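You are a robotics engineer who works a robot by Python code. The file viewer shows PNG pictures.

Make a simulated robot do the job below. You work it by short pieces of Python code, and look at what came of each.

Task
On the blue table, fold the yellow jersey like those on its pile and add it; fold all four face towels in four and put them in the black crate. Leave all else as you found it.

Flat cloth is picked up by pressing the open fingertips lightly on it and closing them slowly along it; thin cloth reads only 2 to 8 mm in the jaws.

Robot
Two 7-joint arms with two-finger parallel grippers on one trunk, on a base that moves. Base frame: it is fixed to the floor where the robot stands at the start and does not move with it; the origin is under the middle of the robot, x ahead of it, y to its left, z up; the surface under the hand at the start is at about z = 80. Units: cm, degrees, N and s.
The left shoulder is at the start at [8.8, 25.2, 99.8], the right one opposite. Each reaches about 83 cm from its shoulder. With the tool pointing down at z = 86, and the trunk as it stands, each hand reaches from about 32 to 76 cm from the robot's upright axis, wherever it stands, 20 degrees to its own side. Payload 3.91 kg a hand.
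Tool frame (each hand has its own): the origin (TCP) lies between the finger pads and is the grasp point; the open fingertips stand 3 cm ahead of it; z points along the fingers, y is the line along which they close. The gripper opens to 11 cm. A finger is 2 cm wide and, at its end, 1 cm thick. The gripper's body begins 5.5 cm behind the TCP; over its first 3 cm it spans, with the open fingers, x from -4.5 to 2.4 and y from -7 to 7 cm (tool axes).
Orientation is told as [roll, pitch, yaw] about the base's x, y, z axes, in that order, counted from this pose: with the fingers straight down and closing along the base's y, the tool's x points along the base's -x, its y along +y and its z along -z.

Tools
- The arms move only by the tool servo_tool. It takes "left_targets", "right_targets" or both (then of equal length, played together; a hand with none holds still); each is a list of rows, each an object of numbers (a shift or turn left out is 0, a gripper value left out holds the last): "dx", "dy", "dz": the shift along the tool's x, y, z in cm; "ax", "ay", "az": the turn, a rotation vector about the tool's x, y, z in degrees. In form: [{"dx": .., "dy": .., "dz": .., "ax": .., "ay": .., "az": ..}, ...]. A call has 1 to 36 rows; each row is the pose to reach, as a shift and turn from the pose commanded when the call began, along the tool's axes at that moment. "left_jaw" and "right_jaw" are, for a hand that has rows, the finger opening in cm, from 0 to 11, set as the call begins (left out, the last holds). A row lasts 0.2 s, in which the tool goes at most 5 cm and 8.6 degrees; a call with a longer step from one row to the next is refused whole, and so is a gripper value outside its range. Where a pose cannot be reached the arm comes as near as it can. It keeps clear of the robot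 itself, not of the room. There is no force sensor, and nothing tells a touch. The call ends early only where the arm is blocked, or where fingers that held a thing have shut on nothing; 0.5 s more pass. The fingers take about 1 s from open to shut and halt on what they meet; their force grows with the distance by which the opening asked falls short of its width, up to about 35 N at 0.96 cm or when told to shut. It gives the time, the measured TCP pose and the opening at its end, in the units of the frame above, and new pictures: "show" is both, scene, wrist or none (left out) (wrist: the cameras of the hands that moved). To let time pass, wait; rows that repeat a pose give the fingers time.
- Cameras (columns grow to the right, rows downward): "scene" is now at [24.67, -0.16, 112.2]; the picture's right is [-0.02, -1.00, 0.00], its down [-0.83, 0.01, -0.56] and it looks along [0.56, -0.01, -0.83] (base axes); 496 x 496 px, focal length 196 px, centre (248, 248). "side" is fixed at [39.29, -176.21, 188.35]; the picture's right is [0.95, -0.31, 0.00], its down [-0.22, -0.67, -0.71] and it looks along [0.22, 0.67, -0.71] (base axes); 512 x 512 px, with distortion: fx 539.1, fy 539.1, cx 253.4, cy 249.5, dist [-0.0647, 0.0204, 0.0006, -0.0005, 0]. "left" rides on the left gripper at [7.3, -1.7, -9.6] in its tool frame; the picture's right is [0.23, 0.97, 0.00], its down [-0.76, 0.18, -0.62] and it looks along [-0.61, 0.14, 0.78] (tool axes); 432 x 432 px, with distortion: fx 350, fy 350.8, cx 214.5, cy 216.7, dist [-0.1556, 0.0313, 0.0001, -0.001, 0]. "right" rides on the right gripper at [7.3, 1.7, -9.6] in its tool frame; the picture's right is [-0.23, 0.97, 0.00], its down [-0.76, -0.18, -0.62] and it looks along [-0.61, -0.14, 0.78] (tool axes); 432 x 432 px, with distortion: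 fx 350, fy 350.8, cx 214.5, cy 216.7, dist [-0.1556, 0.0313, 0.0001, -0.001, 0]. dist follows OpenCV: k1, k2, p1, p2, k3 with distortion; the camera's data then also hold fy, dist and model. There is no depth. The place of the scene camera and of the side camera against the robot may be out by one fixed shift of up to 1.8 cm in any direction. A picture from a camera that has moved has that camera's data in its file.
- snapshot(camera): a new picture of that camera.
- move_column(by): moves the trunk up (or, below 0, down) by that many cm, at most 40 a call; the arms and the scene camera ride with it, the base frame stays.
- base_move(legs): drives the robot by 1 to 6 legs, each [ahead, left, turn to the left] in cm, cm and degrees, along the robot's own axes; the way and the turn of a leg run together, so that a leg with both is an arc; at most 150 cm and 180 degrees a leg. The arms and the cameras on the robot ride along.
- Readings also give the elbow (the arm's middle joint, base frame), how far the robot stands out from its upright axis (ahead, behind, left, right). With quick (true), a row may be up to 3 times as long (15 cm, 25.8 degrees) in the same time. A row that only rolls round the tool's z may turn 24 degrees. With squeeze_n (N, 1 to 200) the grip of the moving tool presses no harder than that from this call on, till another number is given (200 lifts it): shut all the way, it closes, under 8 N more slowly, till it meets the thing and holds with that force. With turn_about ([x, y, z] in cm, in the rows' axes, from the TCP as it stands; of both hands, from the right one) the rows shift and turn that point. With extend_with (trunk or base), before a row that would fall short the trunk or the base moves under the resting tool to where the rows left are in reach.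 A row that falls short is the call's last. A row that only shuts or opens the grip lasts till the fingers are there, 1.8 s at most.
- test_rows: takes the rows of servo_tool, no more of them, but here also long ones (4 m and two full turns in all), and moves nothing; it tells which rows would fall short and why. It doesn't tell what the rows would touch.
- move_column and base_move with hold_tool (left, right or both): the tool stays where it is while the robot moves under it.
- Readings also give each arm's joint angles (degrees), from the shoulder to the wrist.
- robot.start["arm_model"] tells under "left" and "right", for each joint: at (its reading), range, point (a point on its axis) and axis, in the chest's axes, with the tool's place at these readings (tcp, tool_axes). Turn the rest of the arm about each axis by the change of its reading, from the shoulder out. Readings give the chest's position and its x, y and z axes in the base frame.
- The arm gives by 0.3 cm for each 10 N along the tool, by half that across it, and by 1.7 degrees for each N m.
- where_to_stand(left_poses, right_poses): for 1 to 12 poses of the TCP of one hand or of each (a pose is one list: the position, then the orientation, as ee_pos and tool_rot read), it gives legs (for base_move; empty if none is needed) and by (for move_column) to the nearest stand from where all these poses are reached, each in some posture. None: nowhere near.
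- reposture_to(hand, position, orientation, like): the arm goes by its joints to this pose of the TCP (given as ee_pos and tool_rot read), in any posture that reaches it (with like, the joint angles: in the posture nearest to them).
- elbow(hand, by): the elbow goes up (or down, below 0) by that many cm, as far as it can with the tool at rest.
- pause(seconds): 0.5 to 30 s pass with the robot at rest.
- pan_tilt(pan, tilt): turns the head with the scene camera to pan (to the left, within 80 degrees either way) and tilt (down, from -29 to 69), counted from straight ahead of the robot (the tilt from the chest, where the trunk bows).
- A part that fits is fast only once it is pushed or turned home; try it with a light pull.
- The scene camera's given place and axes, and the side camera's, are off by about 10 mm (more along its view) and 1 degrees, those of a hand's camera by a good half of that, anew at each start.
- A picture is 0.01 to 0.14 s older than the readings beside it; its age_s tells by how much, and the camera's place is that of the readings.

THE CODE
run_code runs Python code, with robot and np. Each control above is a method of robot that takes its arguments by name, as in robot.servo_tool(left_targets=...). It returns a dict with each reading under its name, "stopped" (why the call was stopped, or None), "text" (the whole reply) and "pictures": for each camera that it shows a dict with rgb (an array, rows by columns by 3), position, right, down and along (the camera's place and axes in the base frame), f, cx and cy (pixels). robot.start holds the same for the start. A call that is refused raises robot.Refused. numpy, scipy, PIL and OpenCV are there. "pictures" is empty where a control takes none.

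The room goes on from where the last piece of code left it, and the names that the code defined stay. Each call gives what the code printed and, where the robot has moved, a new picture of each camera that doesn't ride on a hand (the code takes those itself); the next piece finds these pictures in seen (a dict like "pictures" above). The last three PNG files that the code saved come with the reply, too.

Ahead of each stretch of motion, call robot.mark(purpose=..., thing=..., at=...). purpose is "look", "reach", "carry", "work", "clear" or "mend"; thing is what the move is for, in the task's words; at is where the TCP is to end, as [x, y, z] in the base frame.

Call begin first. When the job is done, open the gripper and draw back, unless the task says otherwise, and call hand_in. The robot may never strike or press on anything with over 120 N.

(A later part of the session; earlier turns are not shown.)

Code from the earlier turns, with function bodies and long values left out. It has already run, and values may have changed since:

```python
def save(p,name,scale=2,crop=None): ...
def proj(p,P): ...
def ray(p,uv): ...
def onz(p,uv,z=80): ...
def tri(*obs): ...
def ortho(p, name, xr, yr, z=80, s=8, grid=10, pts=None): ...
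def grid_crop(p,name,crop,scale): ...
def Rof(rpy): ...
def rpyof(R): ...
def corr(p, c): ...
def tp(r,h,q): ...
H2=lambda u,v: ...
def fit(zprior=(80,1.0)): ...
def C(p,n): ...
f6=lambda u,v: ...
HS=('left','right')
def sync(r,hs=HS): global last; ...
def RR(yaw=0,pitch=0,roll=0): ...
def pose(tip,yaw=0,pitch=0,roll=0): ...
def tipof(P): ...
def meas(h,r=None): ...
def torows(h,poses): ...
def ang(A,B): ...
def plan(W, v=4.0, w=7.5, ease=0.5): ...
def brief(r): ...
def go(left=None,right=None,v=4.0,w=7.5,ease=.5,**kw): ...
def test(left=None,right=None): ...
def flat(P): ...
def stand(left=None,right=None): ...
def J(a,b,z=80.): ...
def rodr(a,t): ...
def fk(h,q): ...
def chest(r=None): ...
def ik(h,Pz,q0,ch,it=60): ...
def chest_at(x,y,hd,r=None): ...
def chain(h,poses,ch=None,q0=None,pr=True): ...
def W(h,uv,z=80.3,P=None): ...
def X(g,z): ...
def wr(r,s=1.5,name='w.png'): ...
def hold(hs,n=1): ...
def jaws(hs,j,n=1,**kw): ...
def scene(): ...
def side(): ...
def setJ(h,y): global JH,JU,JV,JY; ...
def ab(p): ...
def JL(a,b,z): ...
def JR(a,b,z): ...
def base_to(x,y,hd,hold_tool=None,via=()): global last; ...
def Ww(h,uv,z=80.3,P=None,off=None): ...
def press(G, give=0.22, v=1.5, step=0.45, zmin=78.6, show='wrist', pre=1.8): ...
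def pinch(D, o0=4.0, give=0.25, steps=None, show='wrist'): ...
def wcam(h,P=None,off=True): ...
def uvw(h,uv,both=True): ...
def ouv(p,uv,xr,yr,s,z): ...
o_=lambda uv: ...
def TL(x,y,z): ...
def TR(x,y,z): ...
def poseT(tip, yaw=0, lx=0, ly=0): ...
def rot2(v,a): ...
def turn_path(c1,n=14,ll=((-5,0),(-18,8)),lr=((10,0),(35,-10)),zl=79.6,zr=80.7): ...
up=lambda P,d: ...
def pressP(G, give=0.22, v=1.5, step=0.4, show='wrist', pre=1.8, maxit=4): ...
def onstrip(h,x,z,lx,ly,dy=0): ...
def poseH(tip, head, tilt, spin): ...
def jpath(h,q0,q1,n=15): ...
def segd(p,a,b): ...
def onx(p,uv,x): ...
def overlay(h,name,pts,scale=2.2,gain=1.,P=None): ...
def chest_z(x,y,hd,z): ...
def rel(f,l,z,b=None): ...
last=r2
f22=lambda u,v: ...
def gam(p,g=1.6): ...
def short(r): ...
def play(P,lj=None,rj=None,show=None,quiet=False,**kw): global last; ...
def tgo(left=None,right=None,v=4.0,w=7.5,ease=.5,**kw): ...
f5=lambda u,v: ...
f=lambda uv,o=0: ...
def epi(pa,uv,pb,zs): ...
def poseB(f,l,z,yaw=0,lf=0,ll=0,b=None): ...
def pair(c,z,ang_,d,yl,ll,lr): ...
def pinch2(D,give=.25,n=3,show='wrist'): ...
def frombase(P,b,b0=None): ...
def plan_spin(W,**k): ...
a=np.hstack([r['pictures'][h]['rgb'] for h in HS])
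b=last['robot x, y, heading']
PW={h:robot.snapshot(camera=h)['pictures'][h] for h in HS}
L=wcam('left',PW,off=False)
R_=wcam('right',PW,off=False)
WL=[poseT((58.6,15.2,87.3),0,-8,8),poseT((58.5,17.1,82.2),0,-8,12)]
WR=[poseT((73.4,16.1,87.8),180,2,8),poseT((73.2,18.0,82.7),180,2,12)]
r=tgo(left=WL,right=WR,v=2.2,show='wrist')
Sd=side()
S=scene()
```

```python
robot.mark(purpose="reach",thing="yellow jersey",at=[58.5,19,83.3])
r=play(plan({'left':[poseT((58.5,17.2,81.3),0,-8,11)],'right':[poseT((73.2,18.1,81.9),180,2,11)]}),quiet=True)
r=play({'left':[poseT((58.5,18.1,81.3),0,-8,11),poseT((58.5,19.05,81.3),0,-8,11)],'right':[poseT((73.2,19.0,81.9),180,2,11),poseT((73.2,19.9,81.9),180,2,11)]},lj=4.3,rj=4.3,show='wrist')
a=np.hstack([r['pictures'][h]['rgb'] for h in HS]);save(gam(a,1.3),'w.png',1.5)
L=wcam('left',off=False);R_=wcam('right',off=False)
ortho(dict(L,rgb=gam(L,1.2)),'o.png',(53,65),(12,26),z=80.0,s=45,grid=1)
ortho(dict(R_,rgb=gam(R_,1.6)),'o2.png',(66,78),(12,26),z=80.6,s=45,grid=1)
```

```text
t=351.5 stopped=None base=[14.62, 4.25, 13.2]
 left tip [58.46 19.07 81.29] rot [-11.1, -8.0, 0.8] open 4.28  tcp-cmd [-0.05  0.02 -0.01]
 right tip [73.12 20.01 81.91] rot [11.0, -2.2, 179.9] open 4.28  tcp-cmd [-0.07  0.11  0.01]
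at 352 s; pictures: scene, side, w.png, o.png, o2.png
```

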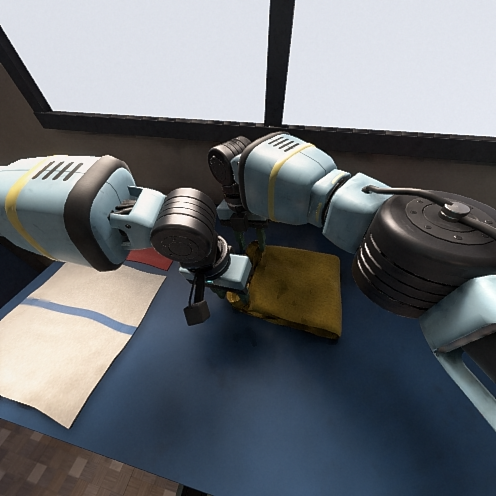

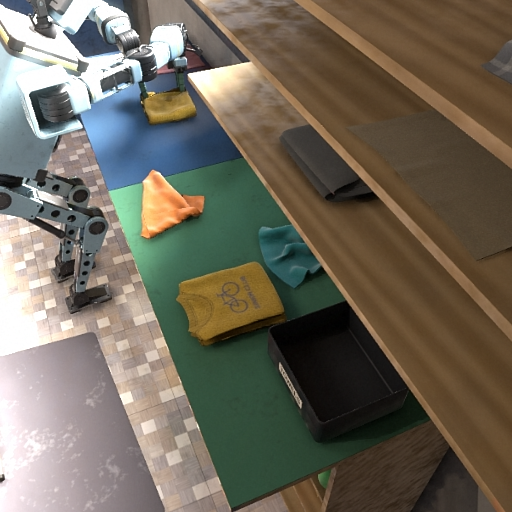

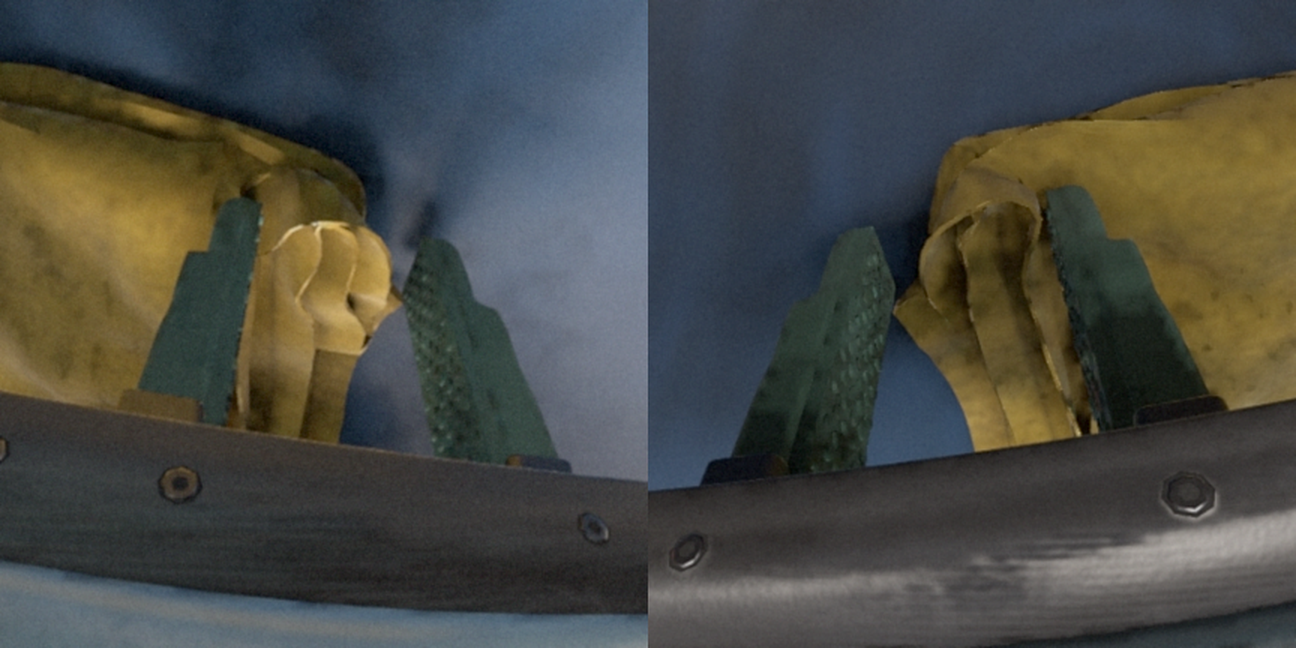

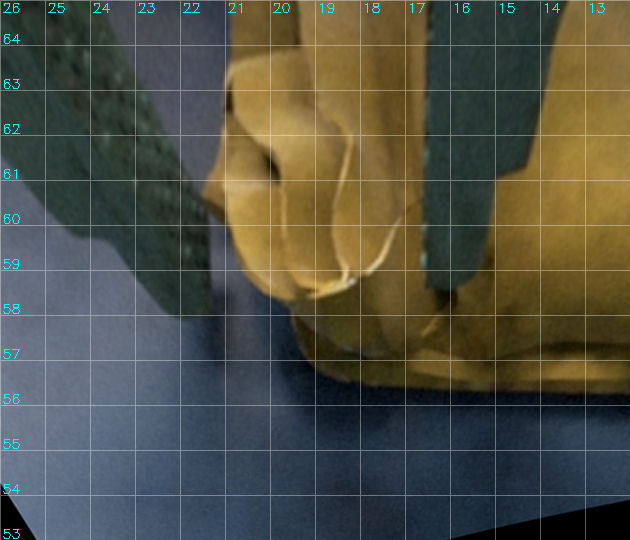

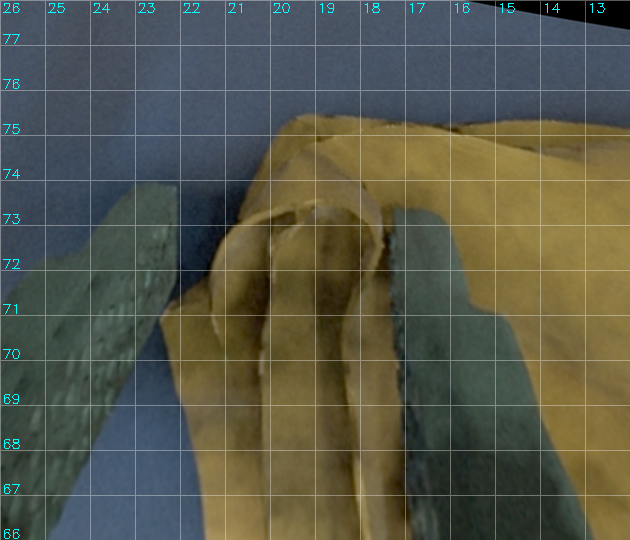

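```python
GL=poseT((58.5,19.0,80.4),0,-8,11);GR=poseT((73.2,19.85,80.95),180,2,11)
r=pressP({'left':GL,'right':GR},pre=.5,give=.25);a=np.hstack([r['pictures'][h]['rgb'] for h in HS])
r=pinch2({'left':[0,-1.3],'right':[0,-1.3]},give=.4,n=4);b_=np.hstack([r['pictures'][h]['rgb'] for h in HS])
save(gam(np.vstack([a,b_]),1.3),'w.png',1.2)
```

```text
t=352.1 stopped=None base=[14.62, 4.25, 13.2]
 left tip [58.44 19.09 80.53] rot [-11.1, -8.2, 0.8] open 4.26  tcp-cmd [-0.08  0.09  0.37]
 right tip [73.15 19.91 80.91] rot [11.0, -2.1, 179.9] open 4.24  tcp-cmd [-0.04  0.06  0.21]
t=356.3 stopped=None base=[14.62, 4.25, 13.2]
 left tip [58.54 17.83 80.54] rot [-11.3, -8.3, 0.9] open 0.66  tcp-cmd [0.02 0.14 0.41]
 right tip [73.07 18.79 80.99] rot [11.1, -1.7, 179.9] open 0.65  tcp-cmd [-0.14  0.25  0.48]
at 357 s; pictures: scene, side, w.png
```

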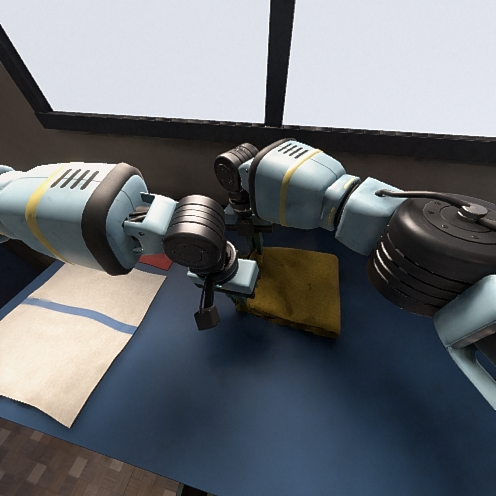

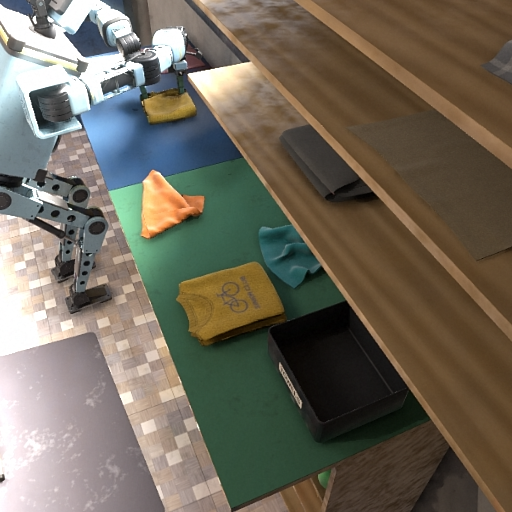

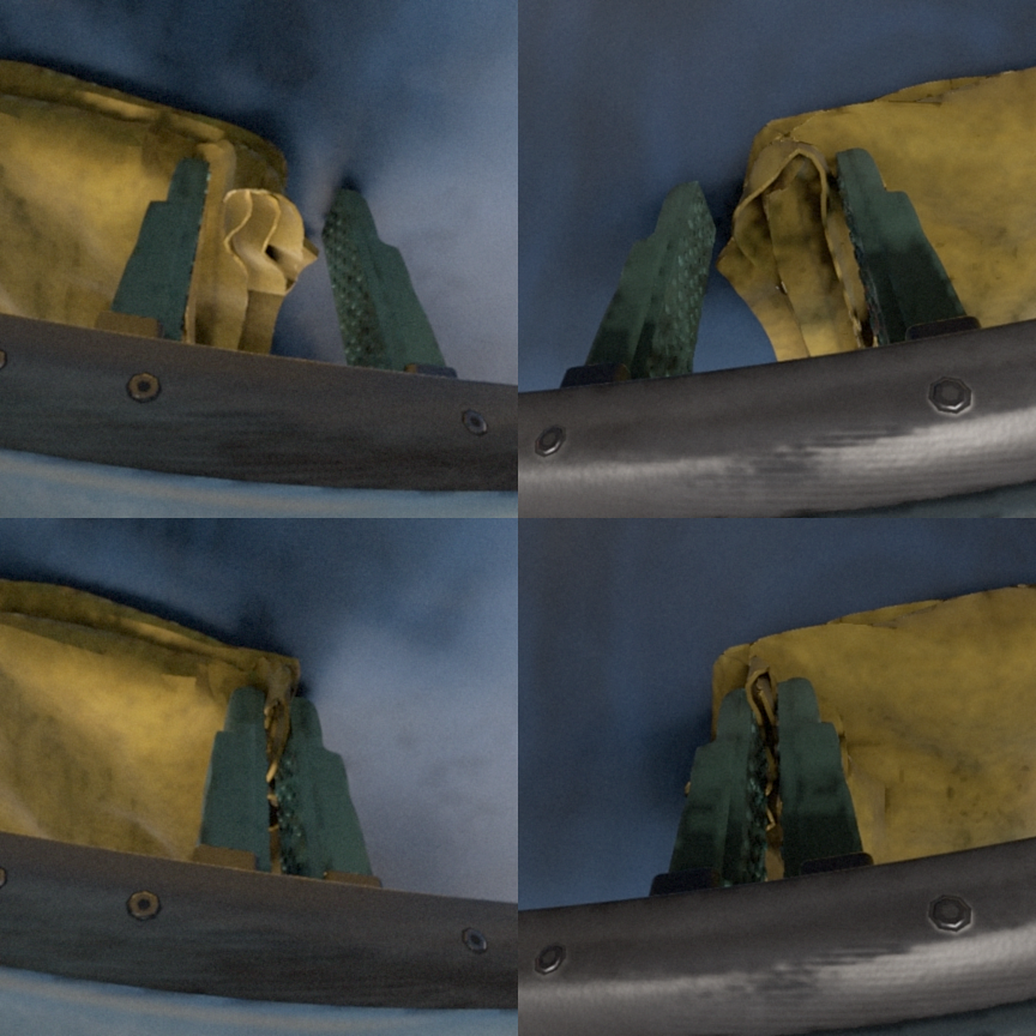

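```python
robot.mark(purpose="carry",thing="yellow jersey",at=[58.5,17,87])
r=go(left=poseT((58.5,17.2,84),0,-8,6),right=poseT((73.2,18.1,84.5),180,2,6),v=1.5,show='wrist')
save(gam(np.hstack([r['pictures'][h]['rgb'] for h in HS]),1.4),'w.png',1.5)
S=scene();grid_crop(dict(rgb=gam(S,1.8)),'a.png',(200,220,370,360),5)
```

```text
t=358.2 stopped=None base=[14.62, 4.25, 13.2]
 left tip [58.5  17.23 83.99] rot [-6.1, -8.2, 0.7] open 0.49  tcp-cmd [-0.01  0.03 -0.01]
 right tip [73.17 18.15 84.54] rot [6.0, -2.2, -179.8] open 0.46  tcp-cmd [-0.02  0.05  0.04]
at 358 s; pictures: scene, side, w.png, a.png
```

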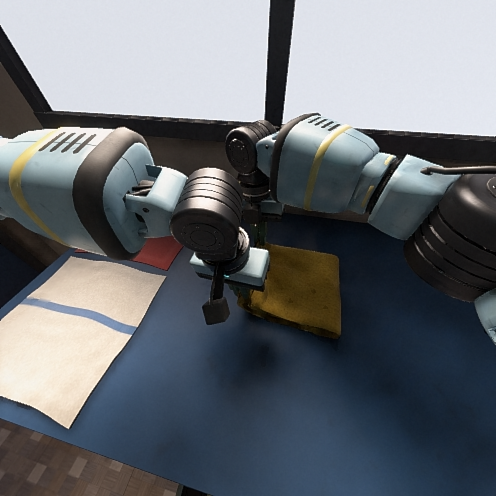

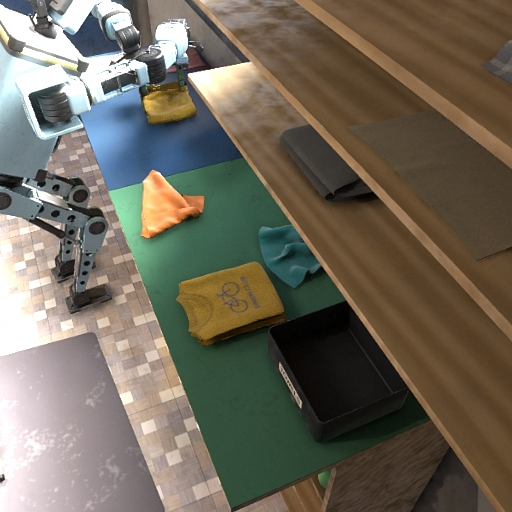

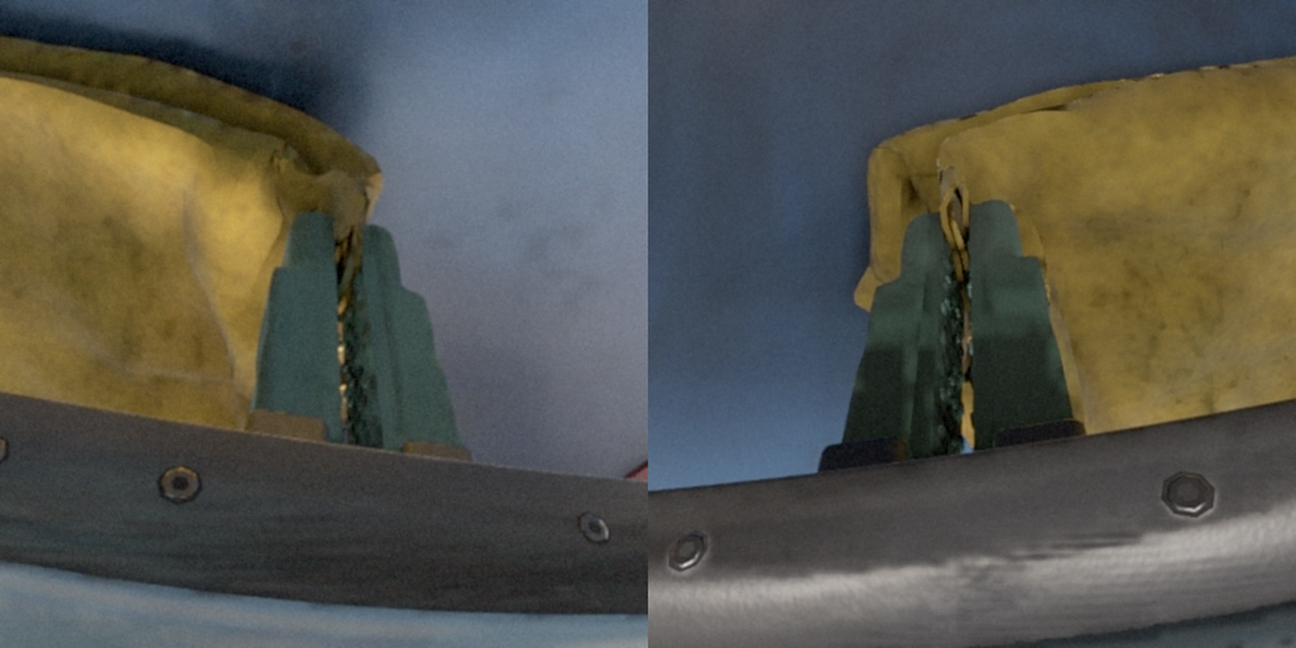

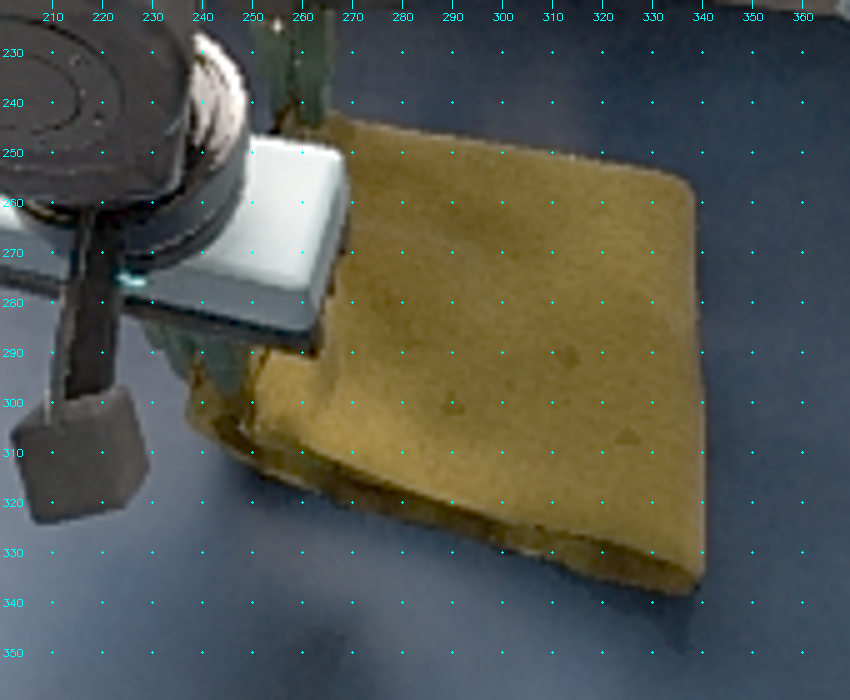

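```python
robot.mark(purpose="mend",thing="yellow jersey",at=[58.2,19,83.3])
ZT={'left':79.76,'right':80.30}
def scoopP(h,xy_in,u,yaw,o,hh,side=0,give=0.,dz=0):
    # inner finger at xy_in, u = outward unit vector; lean keeps both fingertips in touch; side = lean (deg) to the left of u
    u=np.array(u,float);ph=np.arcsin(min(.42,hh/(o+1)));w=np.array([-u[1],u[0]])
    c=np.r_[np.array(xy_in)+u*o/2*np.cos(ph),ZT[h]+abs(np.sin(np.radians(side)))+(o/2+1)*np.sin(ph)-give+dz]
    return poseT(c,yaw,*(np.degrees(ph)*u+side*w))
SP={'left':((58.2,16.4),(0,1),0,8),'right':((73.8,17.2),(0,1),180,-1)}
def sp(h,o,give=0,dz=0,dr=0): a=SP[h];return scoopP(h,np.array(a[0])+dr*np.array(a[1]),a[1],a[2],o,.85,a[3],give,dz)
print(test([sp('left',o) for o in (4.8,3,1.6,1)],[sp('right',o) for o in (4.8,3,1.6,1)]))
chain('right',[sp('right',o) for o in (4.8,3,1.6,1)])
```

```text
right hand would fall short: row 4 (row 4: the arm would meet the robot's body; short by 0.2 cm and 8.0 degrees; no clear posture reaches the last pose from here; it does with the base 7.1 cm ahead and 7.1 to the left; it does with the tool turned by [11.0, -10.0, 4.0] degrees about the base axes; with extend_with the robot looks for a place from which the rows are in reach)
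right [74. 20. 81.] q [ 123.   -9.  -95.   42.   91.  -95. -116.] err 0.0 elbow [ 58.  -3. 104.] wrist [ 74.  23. 103.]
right [74. 19. 81.] q [ 123.  -10.  -96.   40.   90.  -97. -117.] err 0.0 elbow [ 58.  -3. 104.] wrist [ 74.  23. 102.]
right [74. 18. 81.] q [ 123.  -17. -100.   29.   89. -102. -122.] err 0.0 elbow [ 56.   1. 104.] wrist [ 74.  25. 102.]
right [74. 18. 81.] q [ 119.  -23.  -90.   18.   73. -107. -128.] err 0.4 elbow [ 53.   4. 103.] wrist [ 74.  26. 101.]
at 358 s; pictures: scene, side
```

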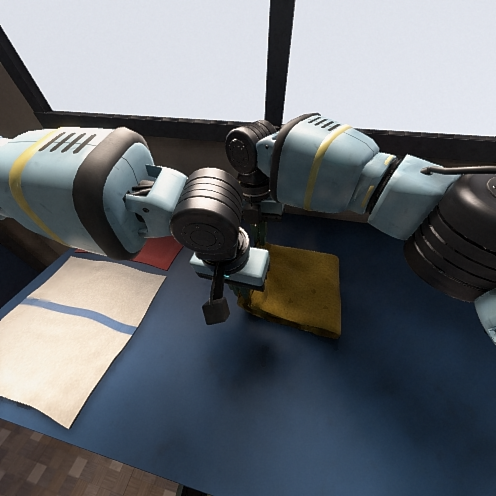

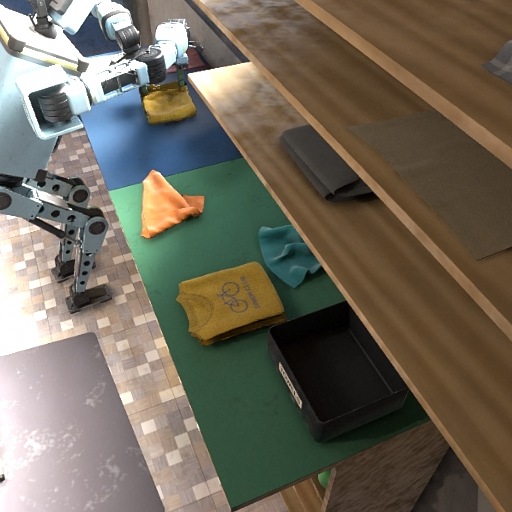

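```python
r=base_to(15.5,10.5,13,hold_tool='both')
print(test([sp('left',o) for o in (4.8,3,1.6,1)],[sp('right',o) for o in (4.8,3,1.6,1)]))
PW={h:robot.snapshot(camera=h)['pictures'][h] for h in HS}
R_=wcam('right',PW,off=False)
ortho(dict(R_,rgb=gam(R_,1.6)),'o2.png',(66,78),(12,26),z=80.6,s=45,grid=1)
```

```text
[[2.2736706770185786, 5.887899634210502, -0.1999999999999993]]
t=360.2 stopped=None base=[15.58, 10.03, 12.7]
 left tip [58.46 17.14 84.  ] rot [-6.1, -8.2, 0.5] open 0.49  tcp-cmd [0. 0. 0.]
 right tip [73.14 18.06 84.49] rot [6.1, -2.1, -180.0] open 0.46  tcp-cmd [0. 0. 0.]
every row is in reach
at 361 s; pictures: scene, side, o2.png
```

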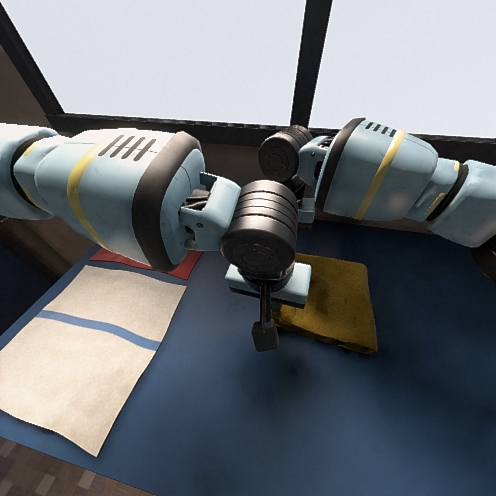

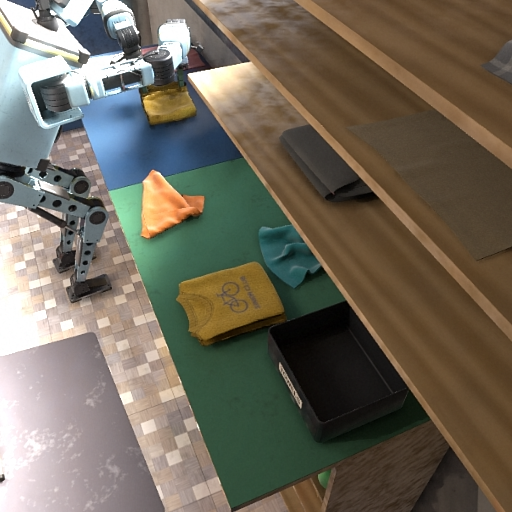

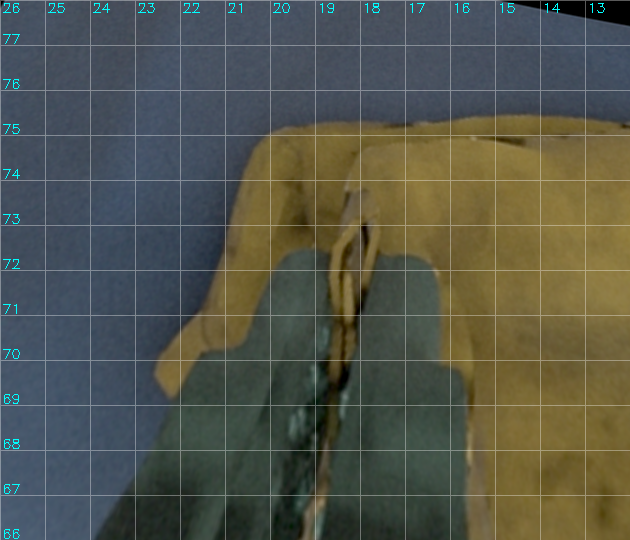

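```python
SP={'left':((58.3,16.4),(0,1),0,8),'right':((73.6,17.1),(0,1),180,-1)}
r=play(plan({'left':[poseT((58.5,17.4,81.5),0,-8,9)],'right':[poseT((73.2,18.3,82.1),180,2,9)]},v=2),quiet=True)
r=play(plan({h:[sp(h,4.7,dz=1.2)] for h in HS},v=1.2),lj=4.7,rj=4.7,quiet=True,show='wrist');a=np.hstack([r['pictures'][h]['rgb'] for h in HS])
r=play(plan({h:[sp(h,4.7,give=.35)] for h in HS},v=1),show='wrist');b_=np.hstack([r['pictures'][h]['rgb'] for h in HS])
save(gam(np.vstack([a,b_]),1.3),'w.png',1.2)
```

```text
t=363.6 stopped=None base=[15.59, 10.05, 12.7]
 left tip [58.28 18.77 80.42] rot [-8.7, -8.3, 0.5] open 4.74  tcp-cmd [-0.03  0.05  0.36]
 right tip [73.63 19.44 80.9 ] rot [8.8, -0.9, 179.9] open 4.69  tcp-cmd [0.03 0.03 0.43]
at 364 s; pictures: scene, side, w.png
```

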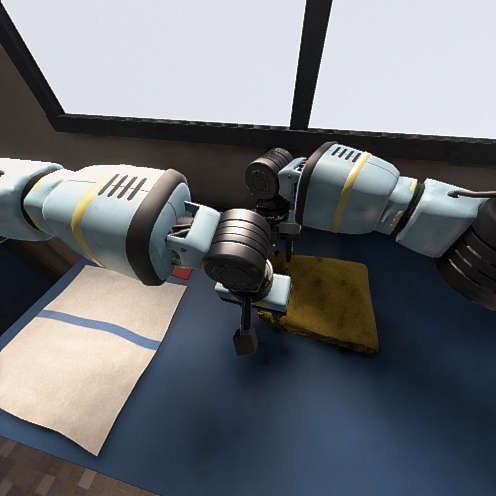

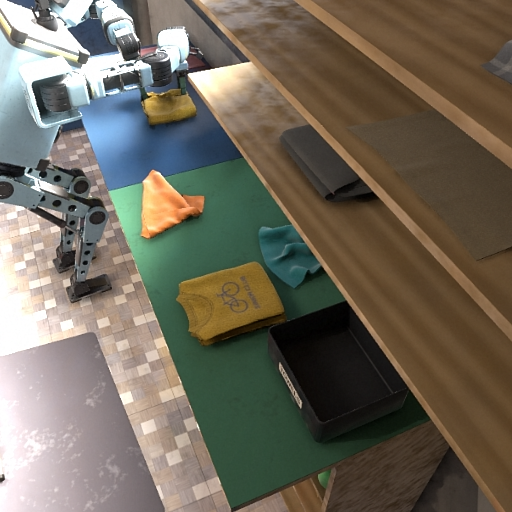

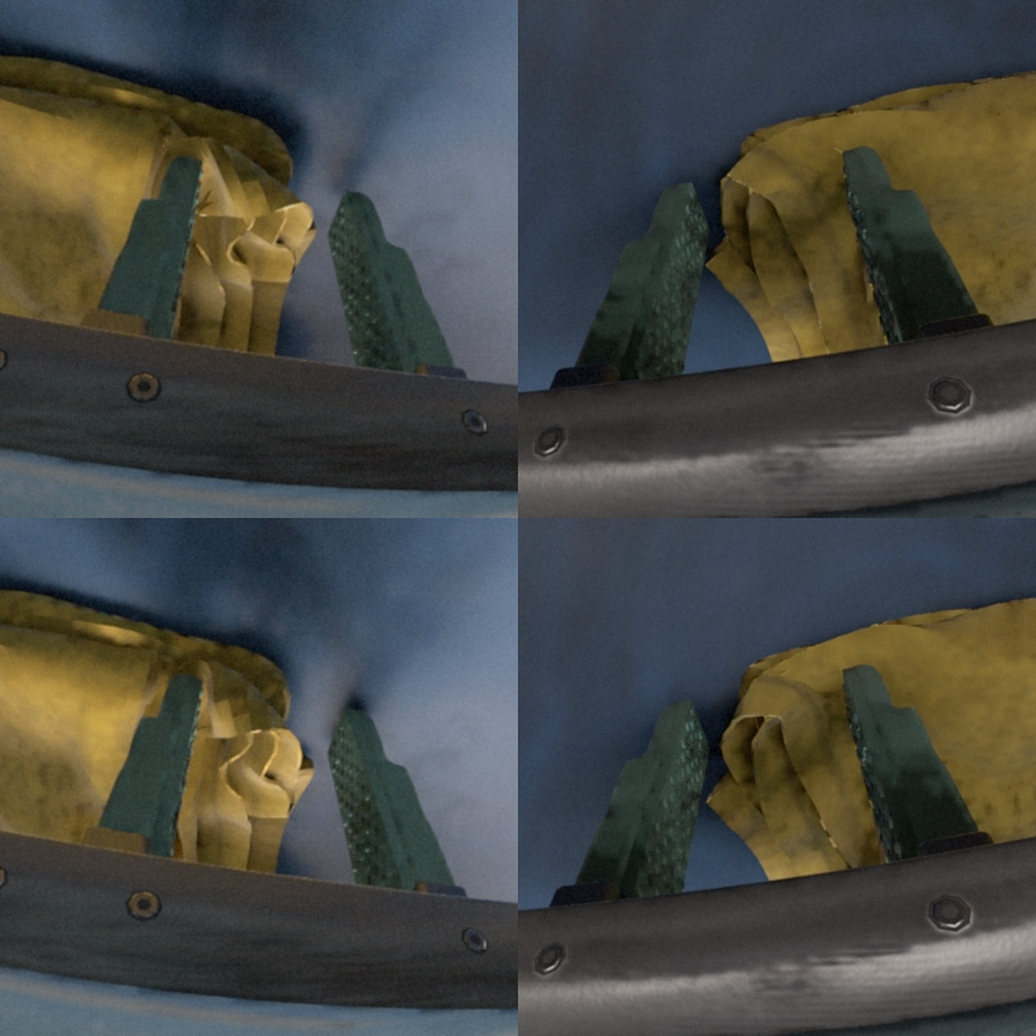

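```python
ims=[]
for o in (3.8,2.9,2.1):
    r=play({h:[sp(h,o-.3,give=.4,dr=.15+.1*(4.7-o))] for h in HS},lj=o,rj=o,show='wrist',quiet=True)
    ims.append(np.hstack([r['pictures'][h]['rgb'][40:300] for h in HS]))
print(brief(r))
save(gam(np.vstack(ims),1.3),'w.png',1.4)
```

```text
STOPPED/SHORT stopped in row 1 (left hand): the held thing left the tool; the commanded pose is now the measured one [] t=366.5 stopped=stopped in row 1 (left hand): the held thing left the tool; the commanded pose is now the measured one base=[15.6, 10.03, 12.6]
 left tip [58.33 17.97 80.54] rot [-16.7, -7.7, 1.0] open 1.99  tcp-cmd [0.04 0.25 0.48]
 right tip [73.58 18.54 81.05] rot [17.2, -0.7, 179.8] open 1.81  tcp-cmd [-0.03  0.15  0.57]
Traceback (most recent call last):
  File "code152", line 4, in <module>
    r=play({h:[sp(h,o-.3,give=.4,dr=.15+.1*(4.7-o))] for h in HS},lj=o,rj=o,show='wrist',quiet=True)
  File "code84", line 15, in play
    print('STOPPED/SHORT',r['stopped'],[(k,r[k]) for k in short(r)],brief(r)); sync(r,list(P)); raise RuntimeError('move ended early')
                                                                                                ^^^^^^^^^^^^^^^^^^^^^^^^^^^^^^^^^^^^^^
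RuntimeError: move ended early
at 367 s; pictures: scene, side
```

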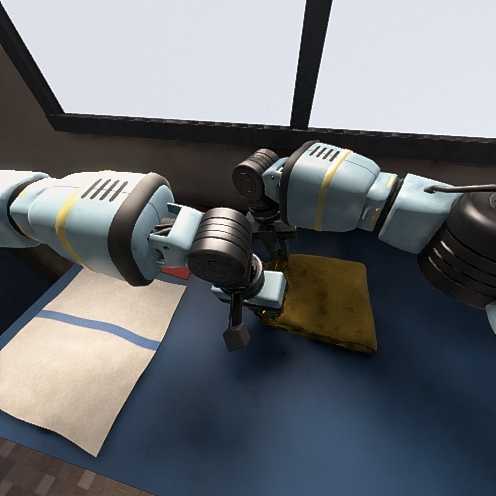

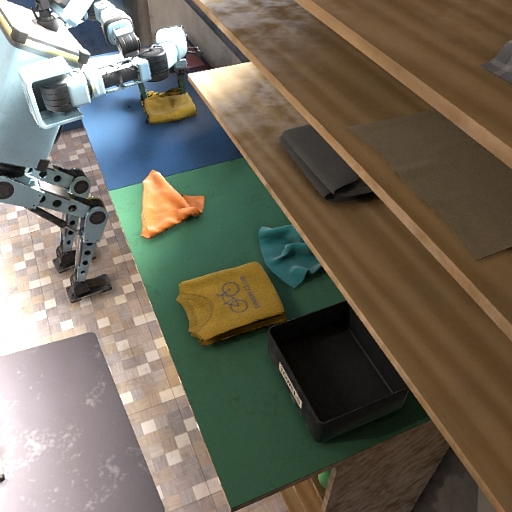

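```python
PW={h:robot.snapshot(camera=h)['pictures'][h] for h in HS}
save(gam(np.vstack(ims+[np.hstack([PW[h]['rgb'][40:300] for h in HS])]),1.3),'w.png',1.4)
print(last['text'][:600])
```

```text
time_s: 366.5
left_ee_pos: [57.93, 18.83, 83.39]
left_tool_rot: [-16.7, -7.7, 1.0]
left_opening: 1.99
left_joint angles: [128.6, 22.0, -101.3, 114.3, 85.8, -61.8, 80.5]
left_elbow: [46.68, 53.3, 106.91]
right_ee_pos: [73.62, 19.43, 83.92]
right_tool_rot: [17.2, -0.7, 179.8]
right_opening: 1.81
right_joint angles: [124.0, 1.4, -96.6, 59.6, 89.0, -101.2, -109.4]
right_elbow: [60.99, -2.89, 104.72]
left joints allow a turn about the tool's z of: [250.0, -90.0]
right joints allow a turn about the tool's z of: [280.0, -60.0]
trunk travel left (down, up): [-30.7, 20.7]
robot x, y, heading: [15.6, 10
at 367 s; pictures: w.png
```

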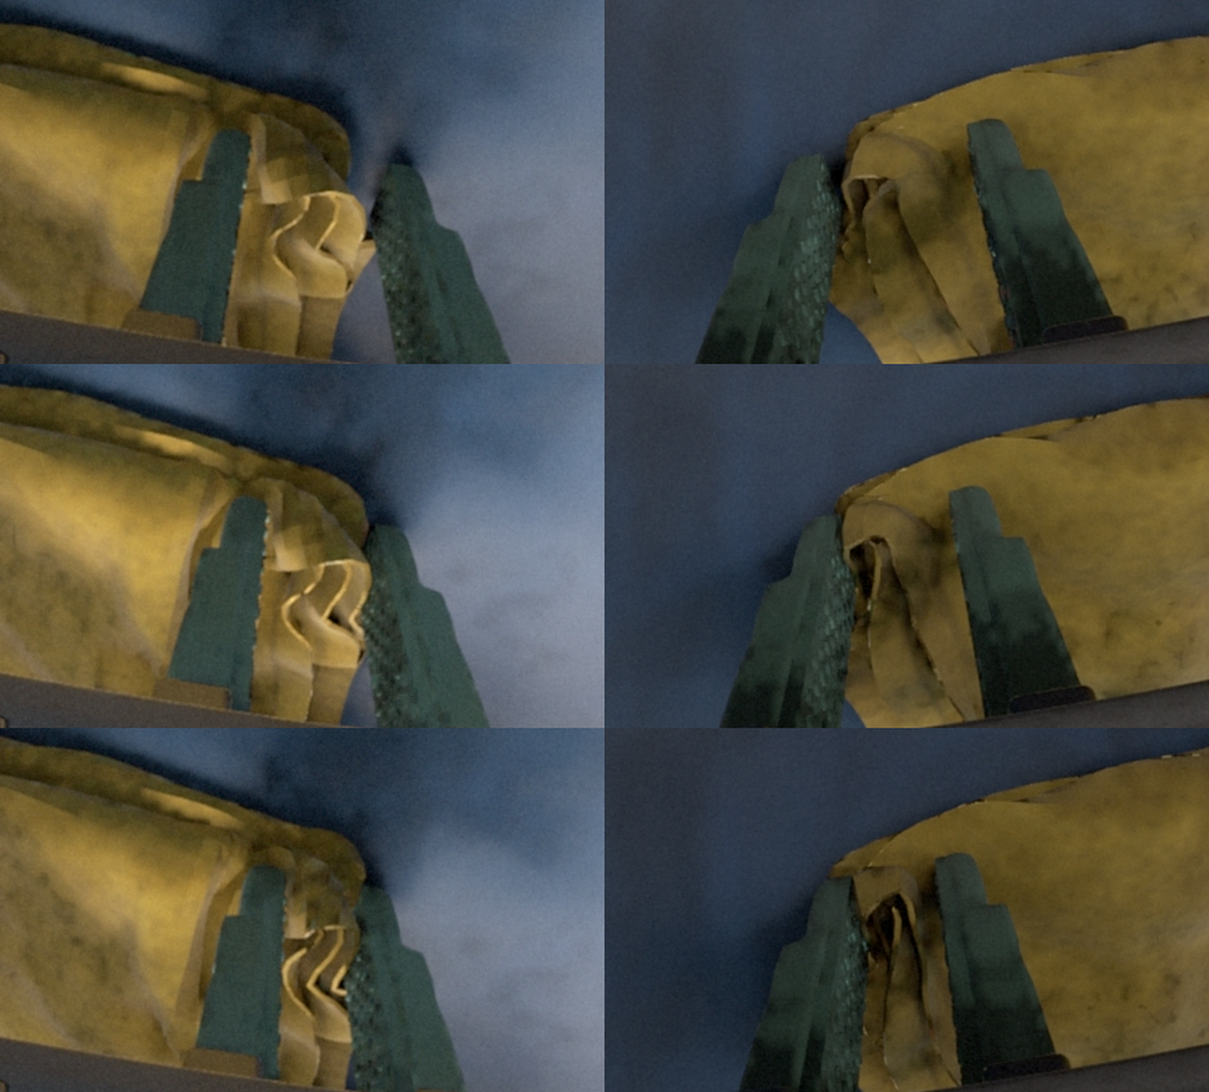

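```python
def safe(f,*a,**k):
    try: return f(*a,**k)
    except RuntimeError as e:
        if 'left the tool' in str(last['stopped']): return last
        raise
r=safe(play,{h:[sp(h,1.3,give=.45,dr=.4)] for h in HS},quiet=True)
r=safe(play,{h:[sp(h,1.0,give=.45,dr=.4)] for h in HS},lj=1.3,rj=1.3,quiet=True)
r=safe(play,{h:[sp(h,1.0,give=.45,dr=.3)]*2 for h in HS},lj=0,rj=0,show='wrist');a=np.hstack([r['pictures'][h]['rgb'][40:330] for h in HS])
r=go(left=poseT((58.3,16.8,84),0,-8,14),right=poseT((73.6,17.5,84.5),180,1,14),v=1.5,show='wrist')
save(gam(np.vstack([a,np.hstack([r['pictures'][h]['rgb'][40:330] for h in HS])]),1.4),'w.png',1.5)
```

```text
t=373.9 stopped=None base=[15.59, 10.05, 12.7]
 left tip [58.21 17.45 80.58] rot [-24.9, -7.8, 1.6] open 0.76  tcp-cmd [-0.09  0.29  0.51]
 right tip [73.55 18.13 80.97] rot [25.1, -0.9, 179.8] open 0.65  tcp-cmd [-0.05  0.29  0.47]
t=375.1 stopped=None base=[15.59, 10.05, 12.7]
 left tip [58.31 16.88 83.99] rot [-14.3, -7.8, 1.1] open 0.66  tcp-cmd [ 0.01  0.09 -0.01]
 right tip [73.65 17.59 84.39] rot [14.0, -1.1, -179.9] open 0.48  tcp-cmd [ 0.05  0.09 -0.11]
at 375 s; pictures: scene, side, w.png
```

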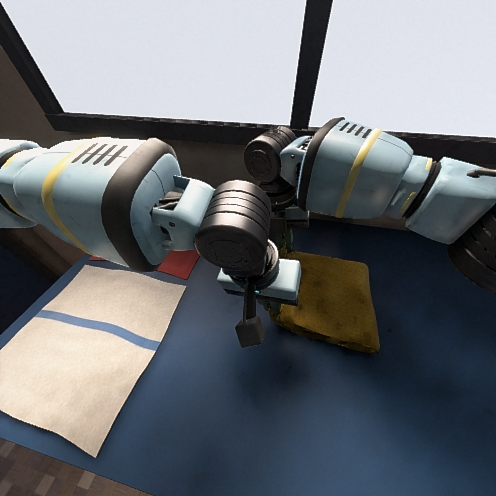

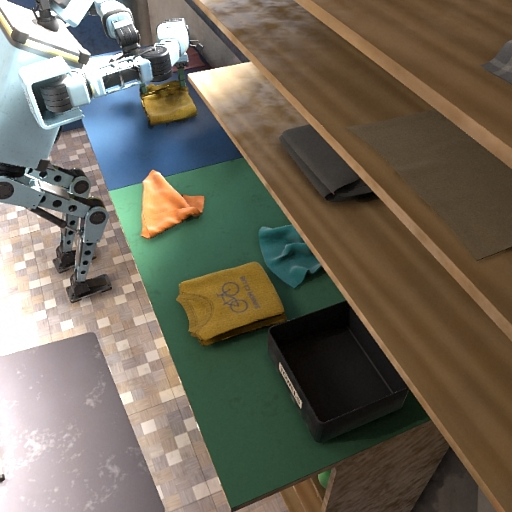

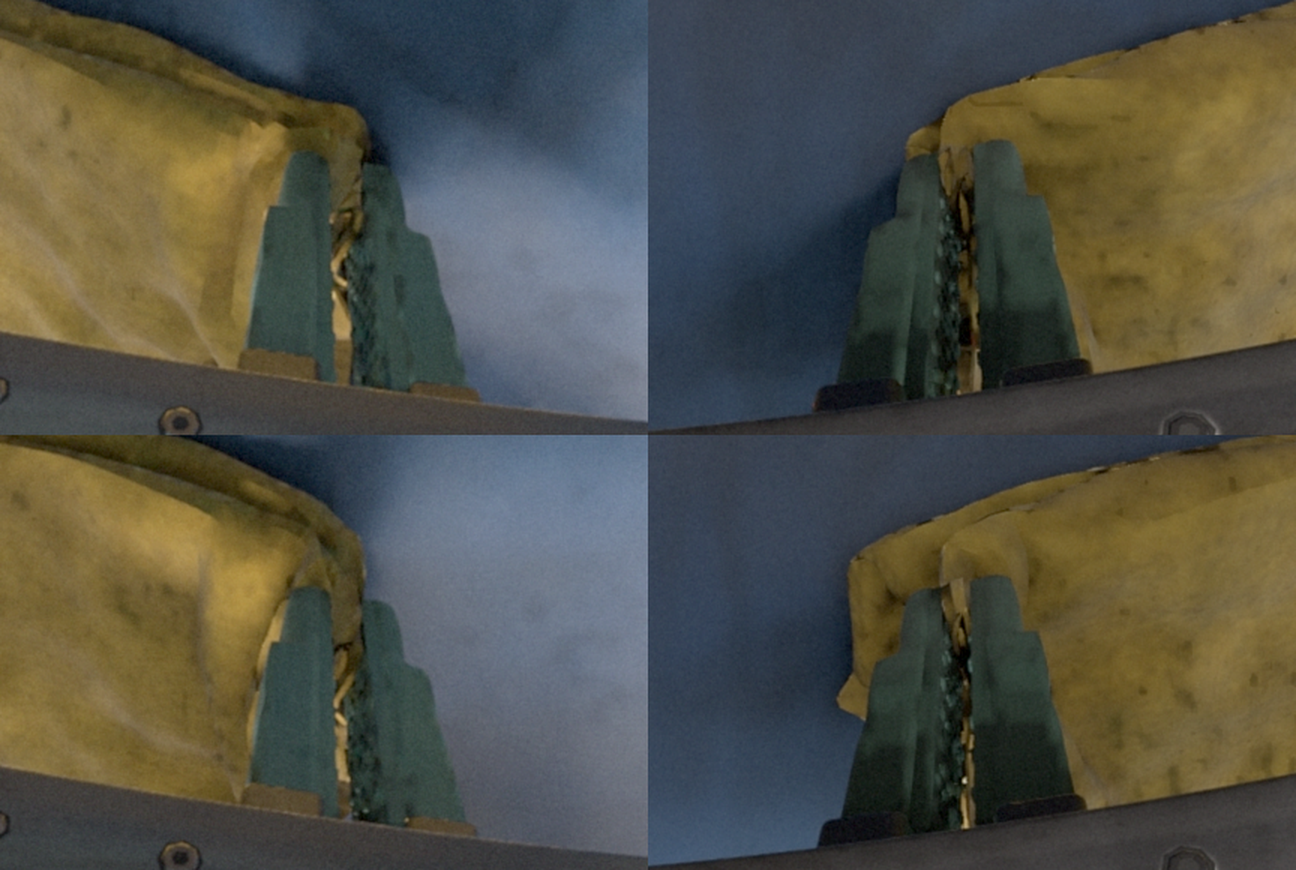

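```python
ZT['right']=80.38
def spr(o,give=0,dz=0,dr=0): return scoopP('right',(73.4,15.1+dr),(0,1),180,o,.64,-1,give,dz)
r=play(plan({'right':[poseT((73.5,18.3,82.9),180,1,8)]},v=2),quiet=True)
r=play(plan({'right':[spr(6.8,dz=2.0)]},v=1.2),rj=6.8,quiet=True,show='wrist');a=r['pictures']['right']['rgb']
r=play(plan({'right':[spr(6.8,give=.5)]},v=1),show='wrist');b_=r['pictures']['right']['rgb']
save(gam(np.hstack([a,b_]),1.5),'w.png',1.5)
R_=wcam('right',off=False)
ortho(dict(R_,rgb=gam(R_,1.6)),'o2.png',(66,78),(12,26),z=80.7,s=45,grid=1)
```

```text
t=377.8 stopped=None base=[15.59, 10.05, 12.7]
 left tip [58.23 16.86 83.99] rot [-14.3, -7.8, 1.1] open 0.66  tcp-cmd [-0.07  0.07 -0.01]
 right tip [73.43 18.61 80.79] rot [5.1, -0.8, -179.7] open 6.76  tcp-cmd [0.02 0.15 0.53]
at 378 s; pictures: scene, side, w.png, o2.png
```

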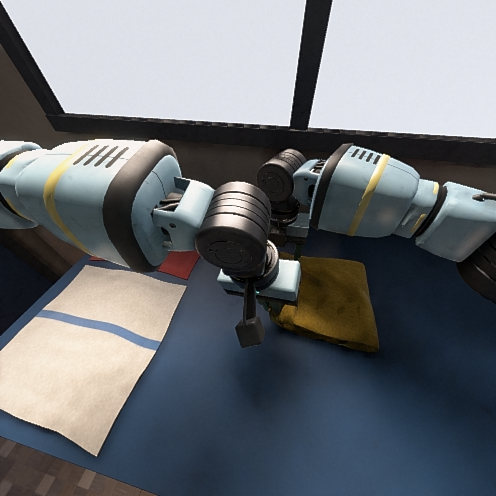

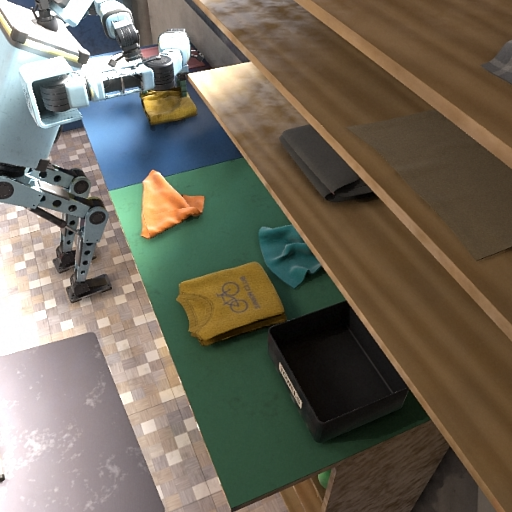

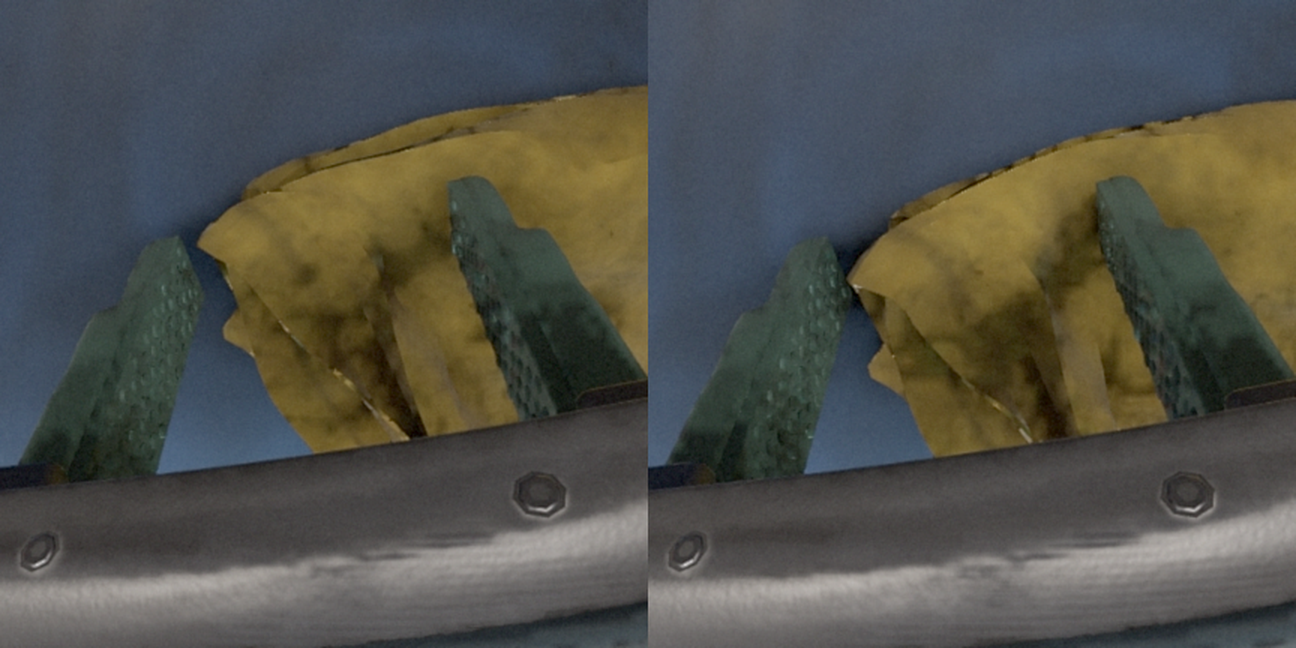

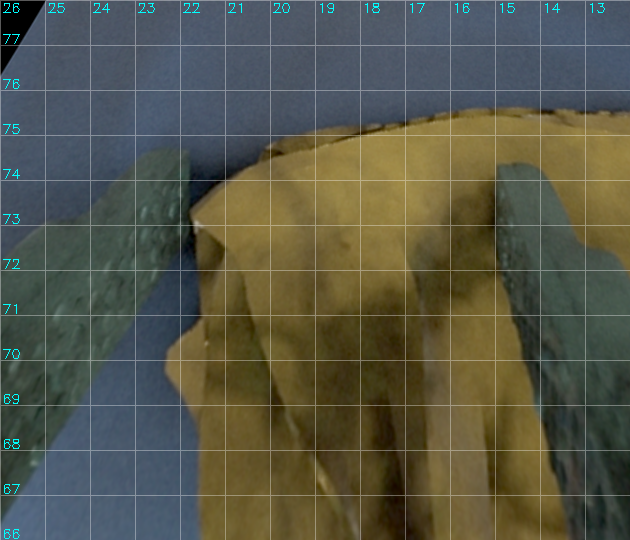

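```python
ims=[]
for o in (5.6,4.4,3.3,2.3,1.5):
    r=safe(play,{'right':[spr(o-.2,give=.5,dr=.12*(6.8-o))]},rj=o,show='wrist',quiet=True)
    m=meas('right');ph=np.radians(r['right_tool_rot'][0]);t=tipof(m);oo=r['right_opening']
    print(oo,t.round(2),'inner %.2f outer %.2f'%(t[2]+oo/2*np.sin(ph),t[2]-(oo/2+1)*np.sin(ph)))
    if 'right' in r['pictures']: ims.append(r['pictures']['right']['rgb'][40:330])
r=safe(play,{'right':[spr(1.2,give=.45,dr=.65)]*2},rj=0,show='wrist')
r=go(right=poseT((73.4,16.0,84.5),180,1,13),v=1.5,show='wrist');ims.append(r['pictures']['right']['rgb'][40:330])
while len(ims)<6: ims.append(ims[-1]*0)
save(gam(np.vstack([np.hstack(ims[:3]),np.hstack(ims[3:6])]),1.5),'w.png',1.1)
```

```text
5.56 [73.39 18.19 80.79] inner 81.08 outer 80.39
4.39 [73.42 17.7  80.83] inner 81.11 outer 80.43
3.27 [73.4  17.25 80.82] inner 81.08 outer 80.39
2.38 [73.42 16.82 80.86] inner 81.11 outer 80.40
1.66 [73.38 16.63 80.89] inner 81.12 outer 80.38
t=383.2 stopped=None base=[15.59, 10.05, 12.7]
 left tip [58.24 16.88 83.98] rot [-14.3, -7.8, 1.1] open 0.66  tcp-cmd [-0.06  0.09 -0.02]
 right tip [73.38 16.59 80.94] rot [17.1, -0.9, -180.0] open 0.89  tcp-cmd [-0.02  0.27  0.53]
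t=384.3 stopped=None base=[15.59, 10.05, 12.7]
 left tip [58.32 16.87 83.96] rot [-14.3, -7.8, 1.1] open 0.66  tcp-cmd [ 0.02  0.08 -0.04]
 right tip [73.41 16.09 84.36] rot [12.9, -1.3, 180.0] open 0.81  tcp-cmd [ 0.03  0.09 -0.14]
at 384 s; pictures: scene, side, w.png
```

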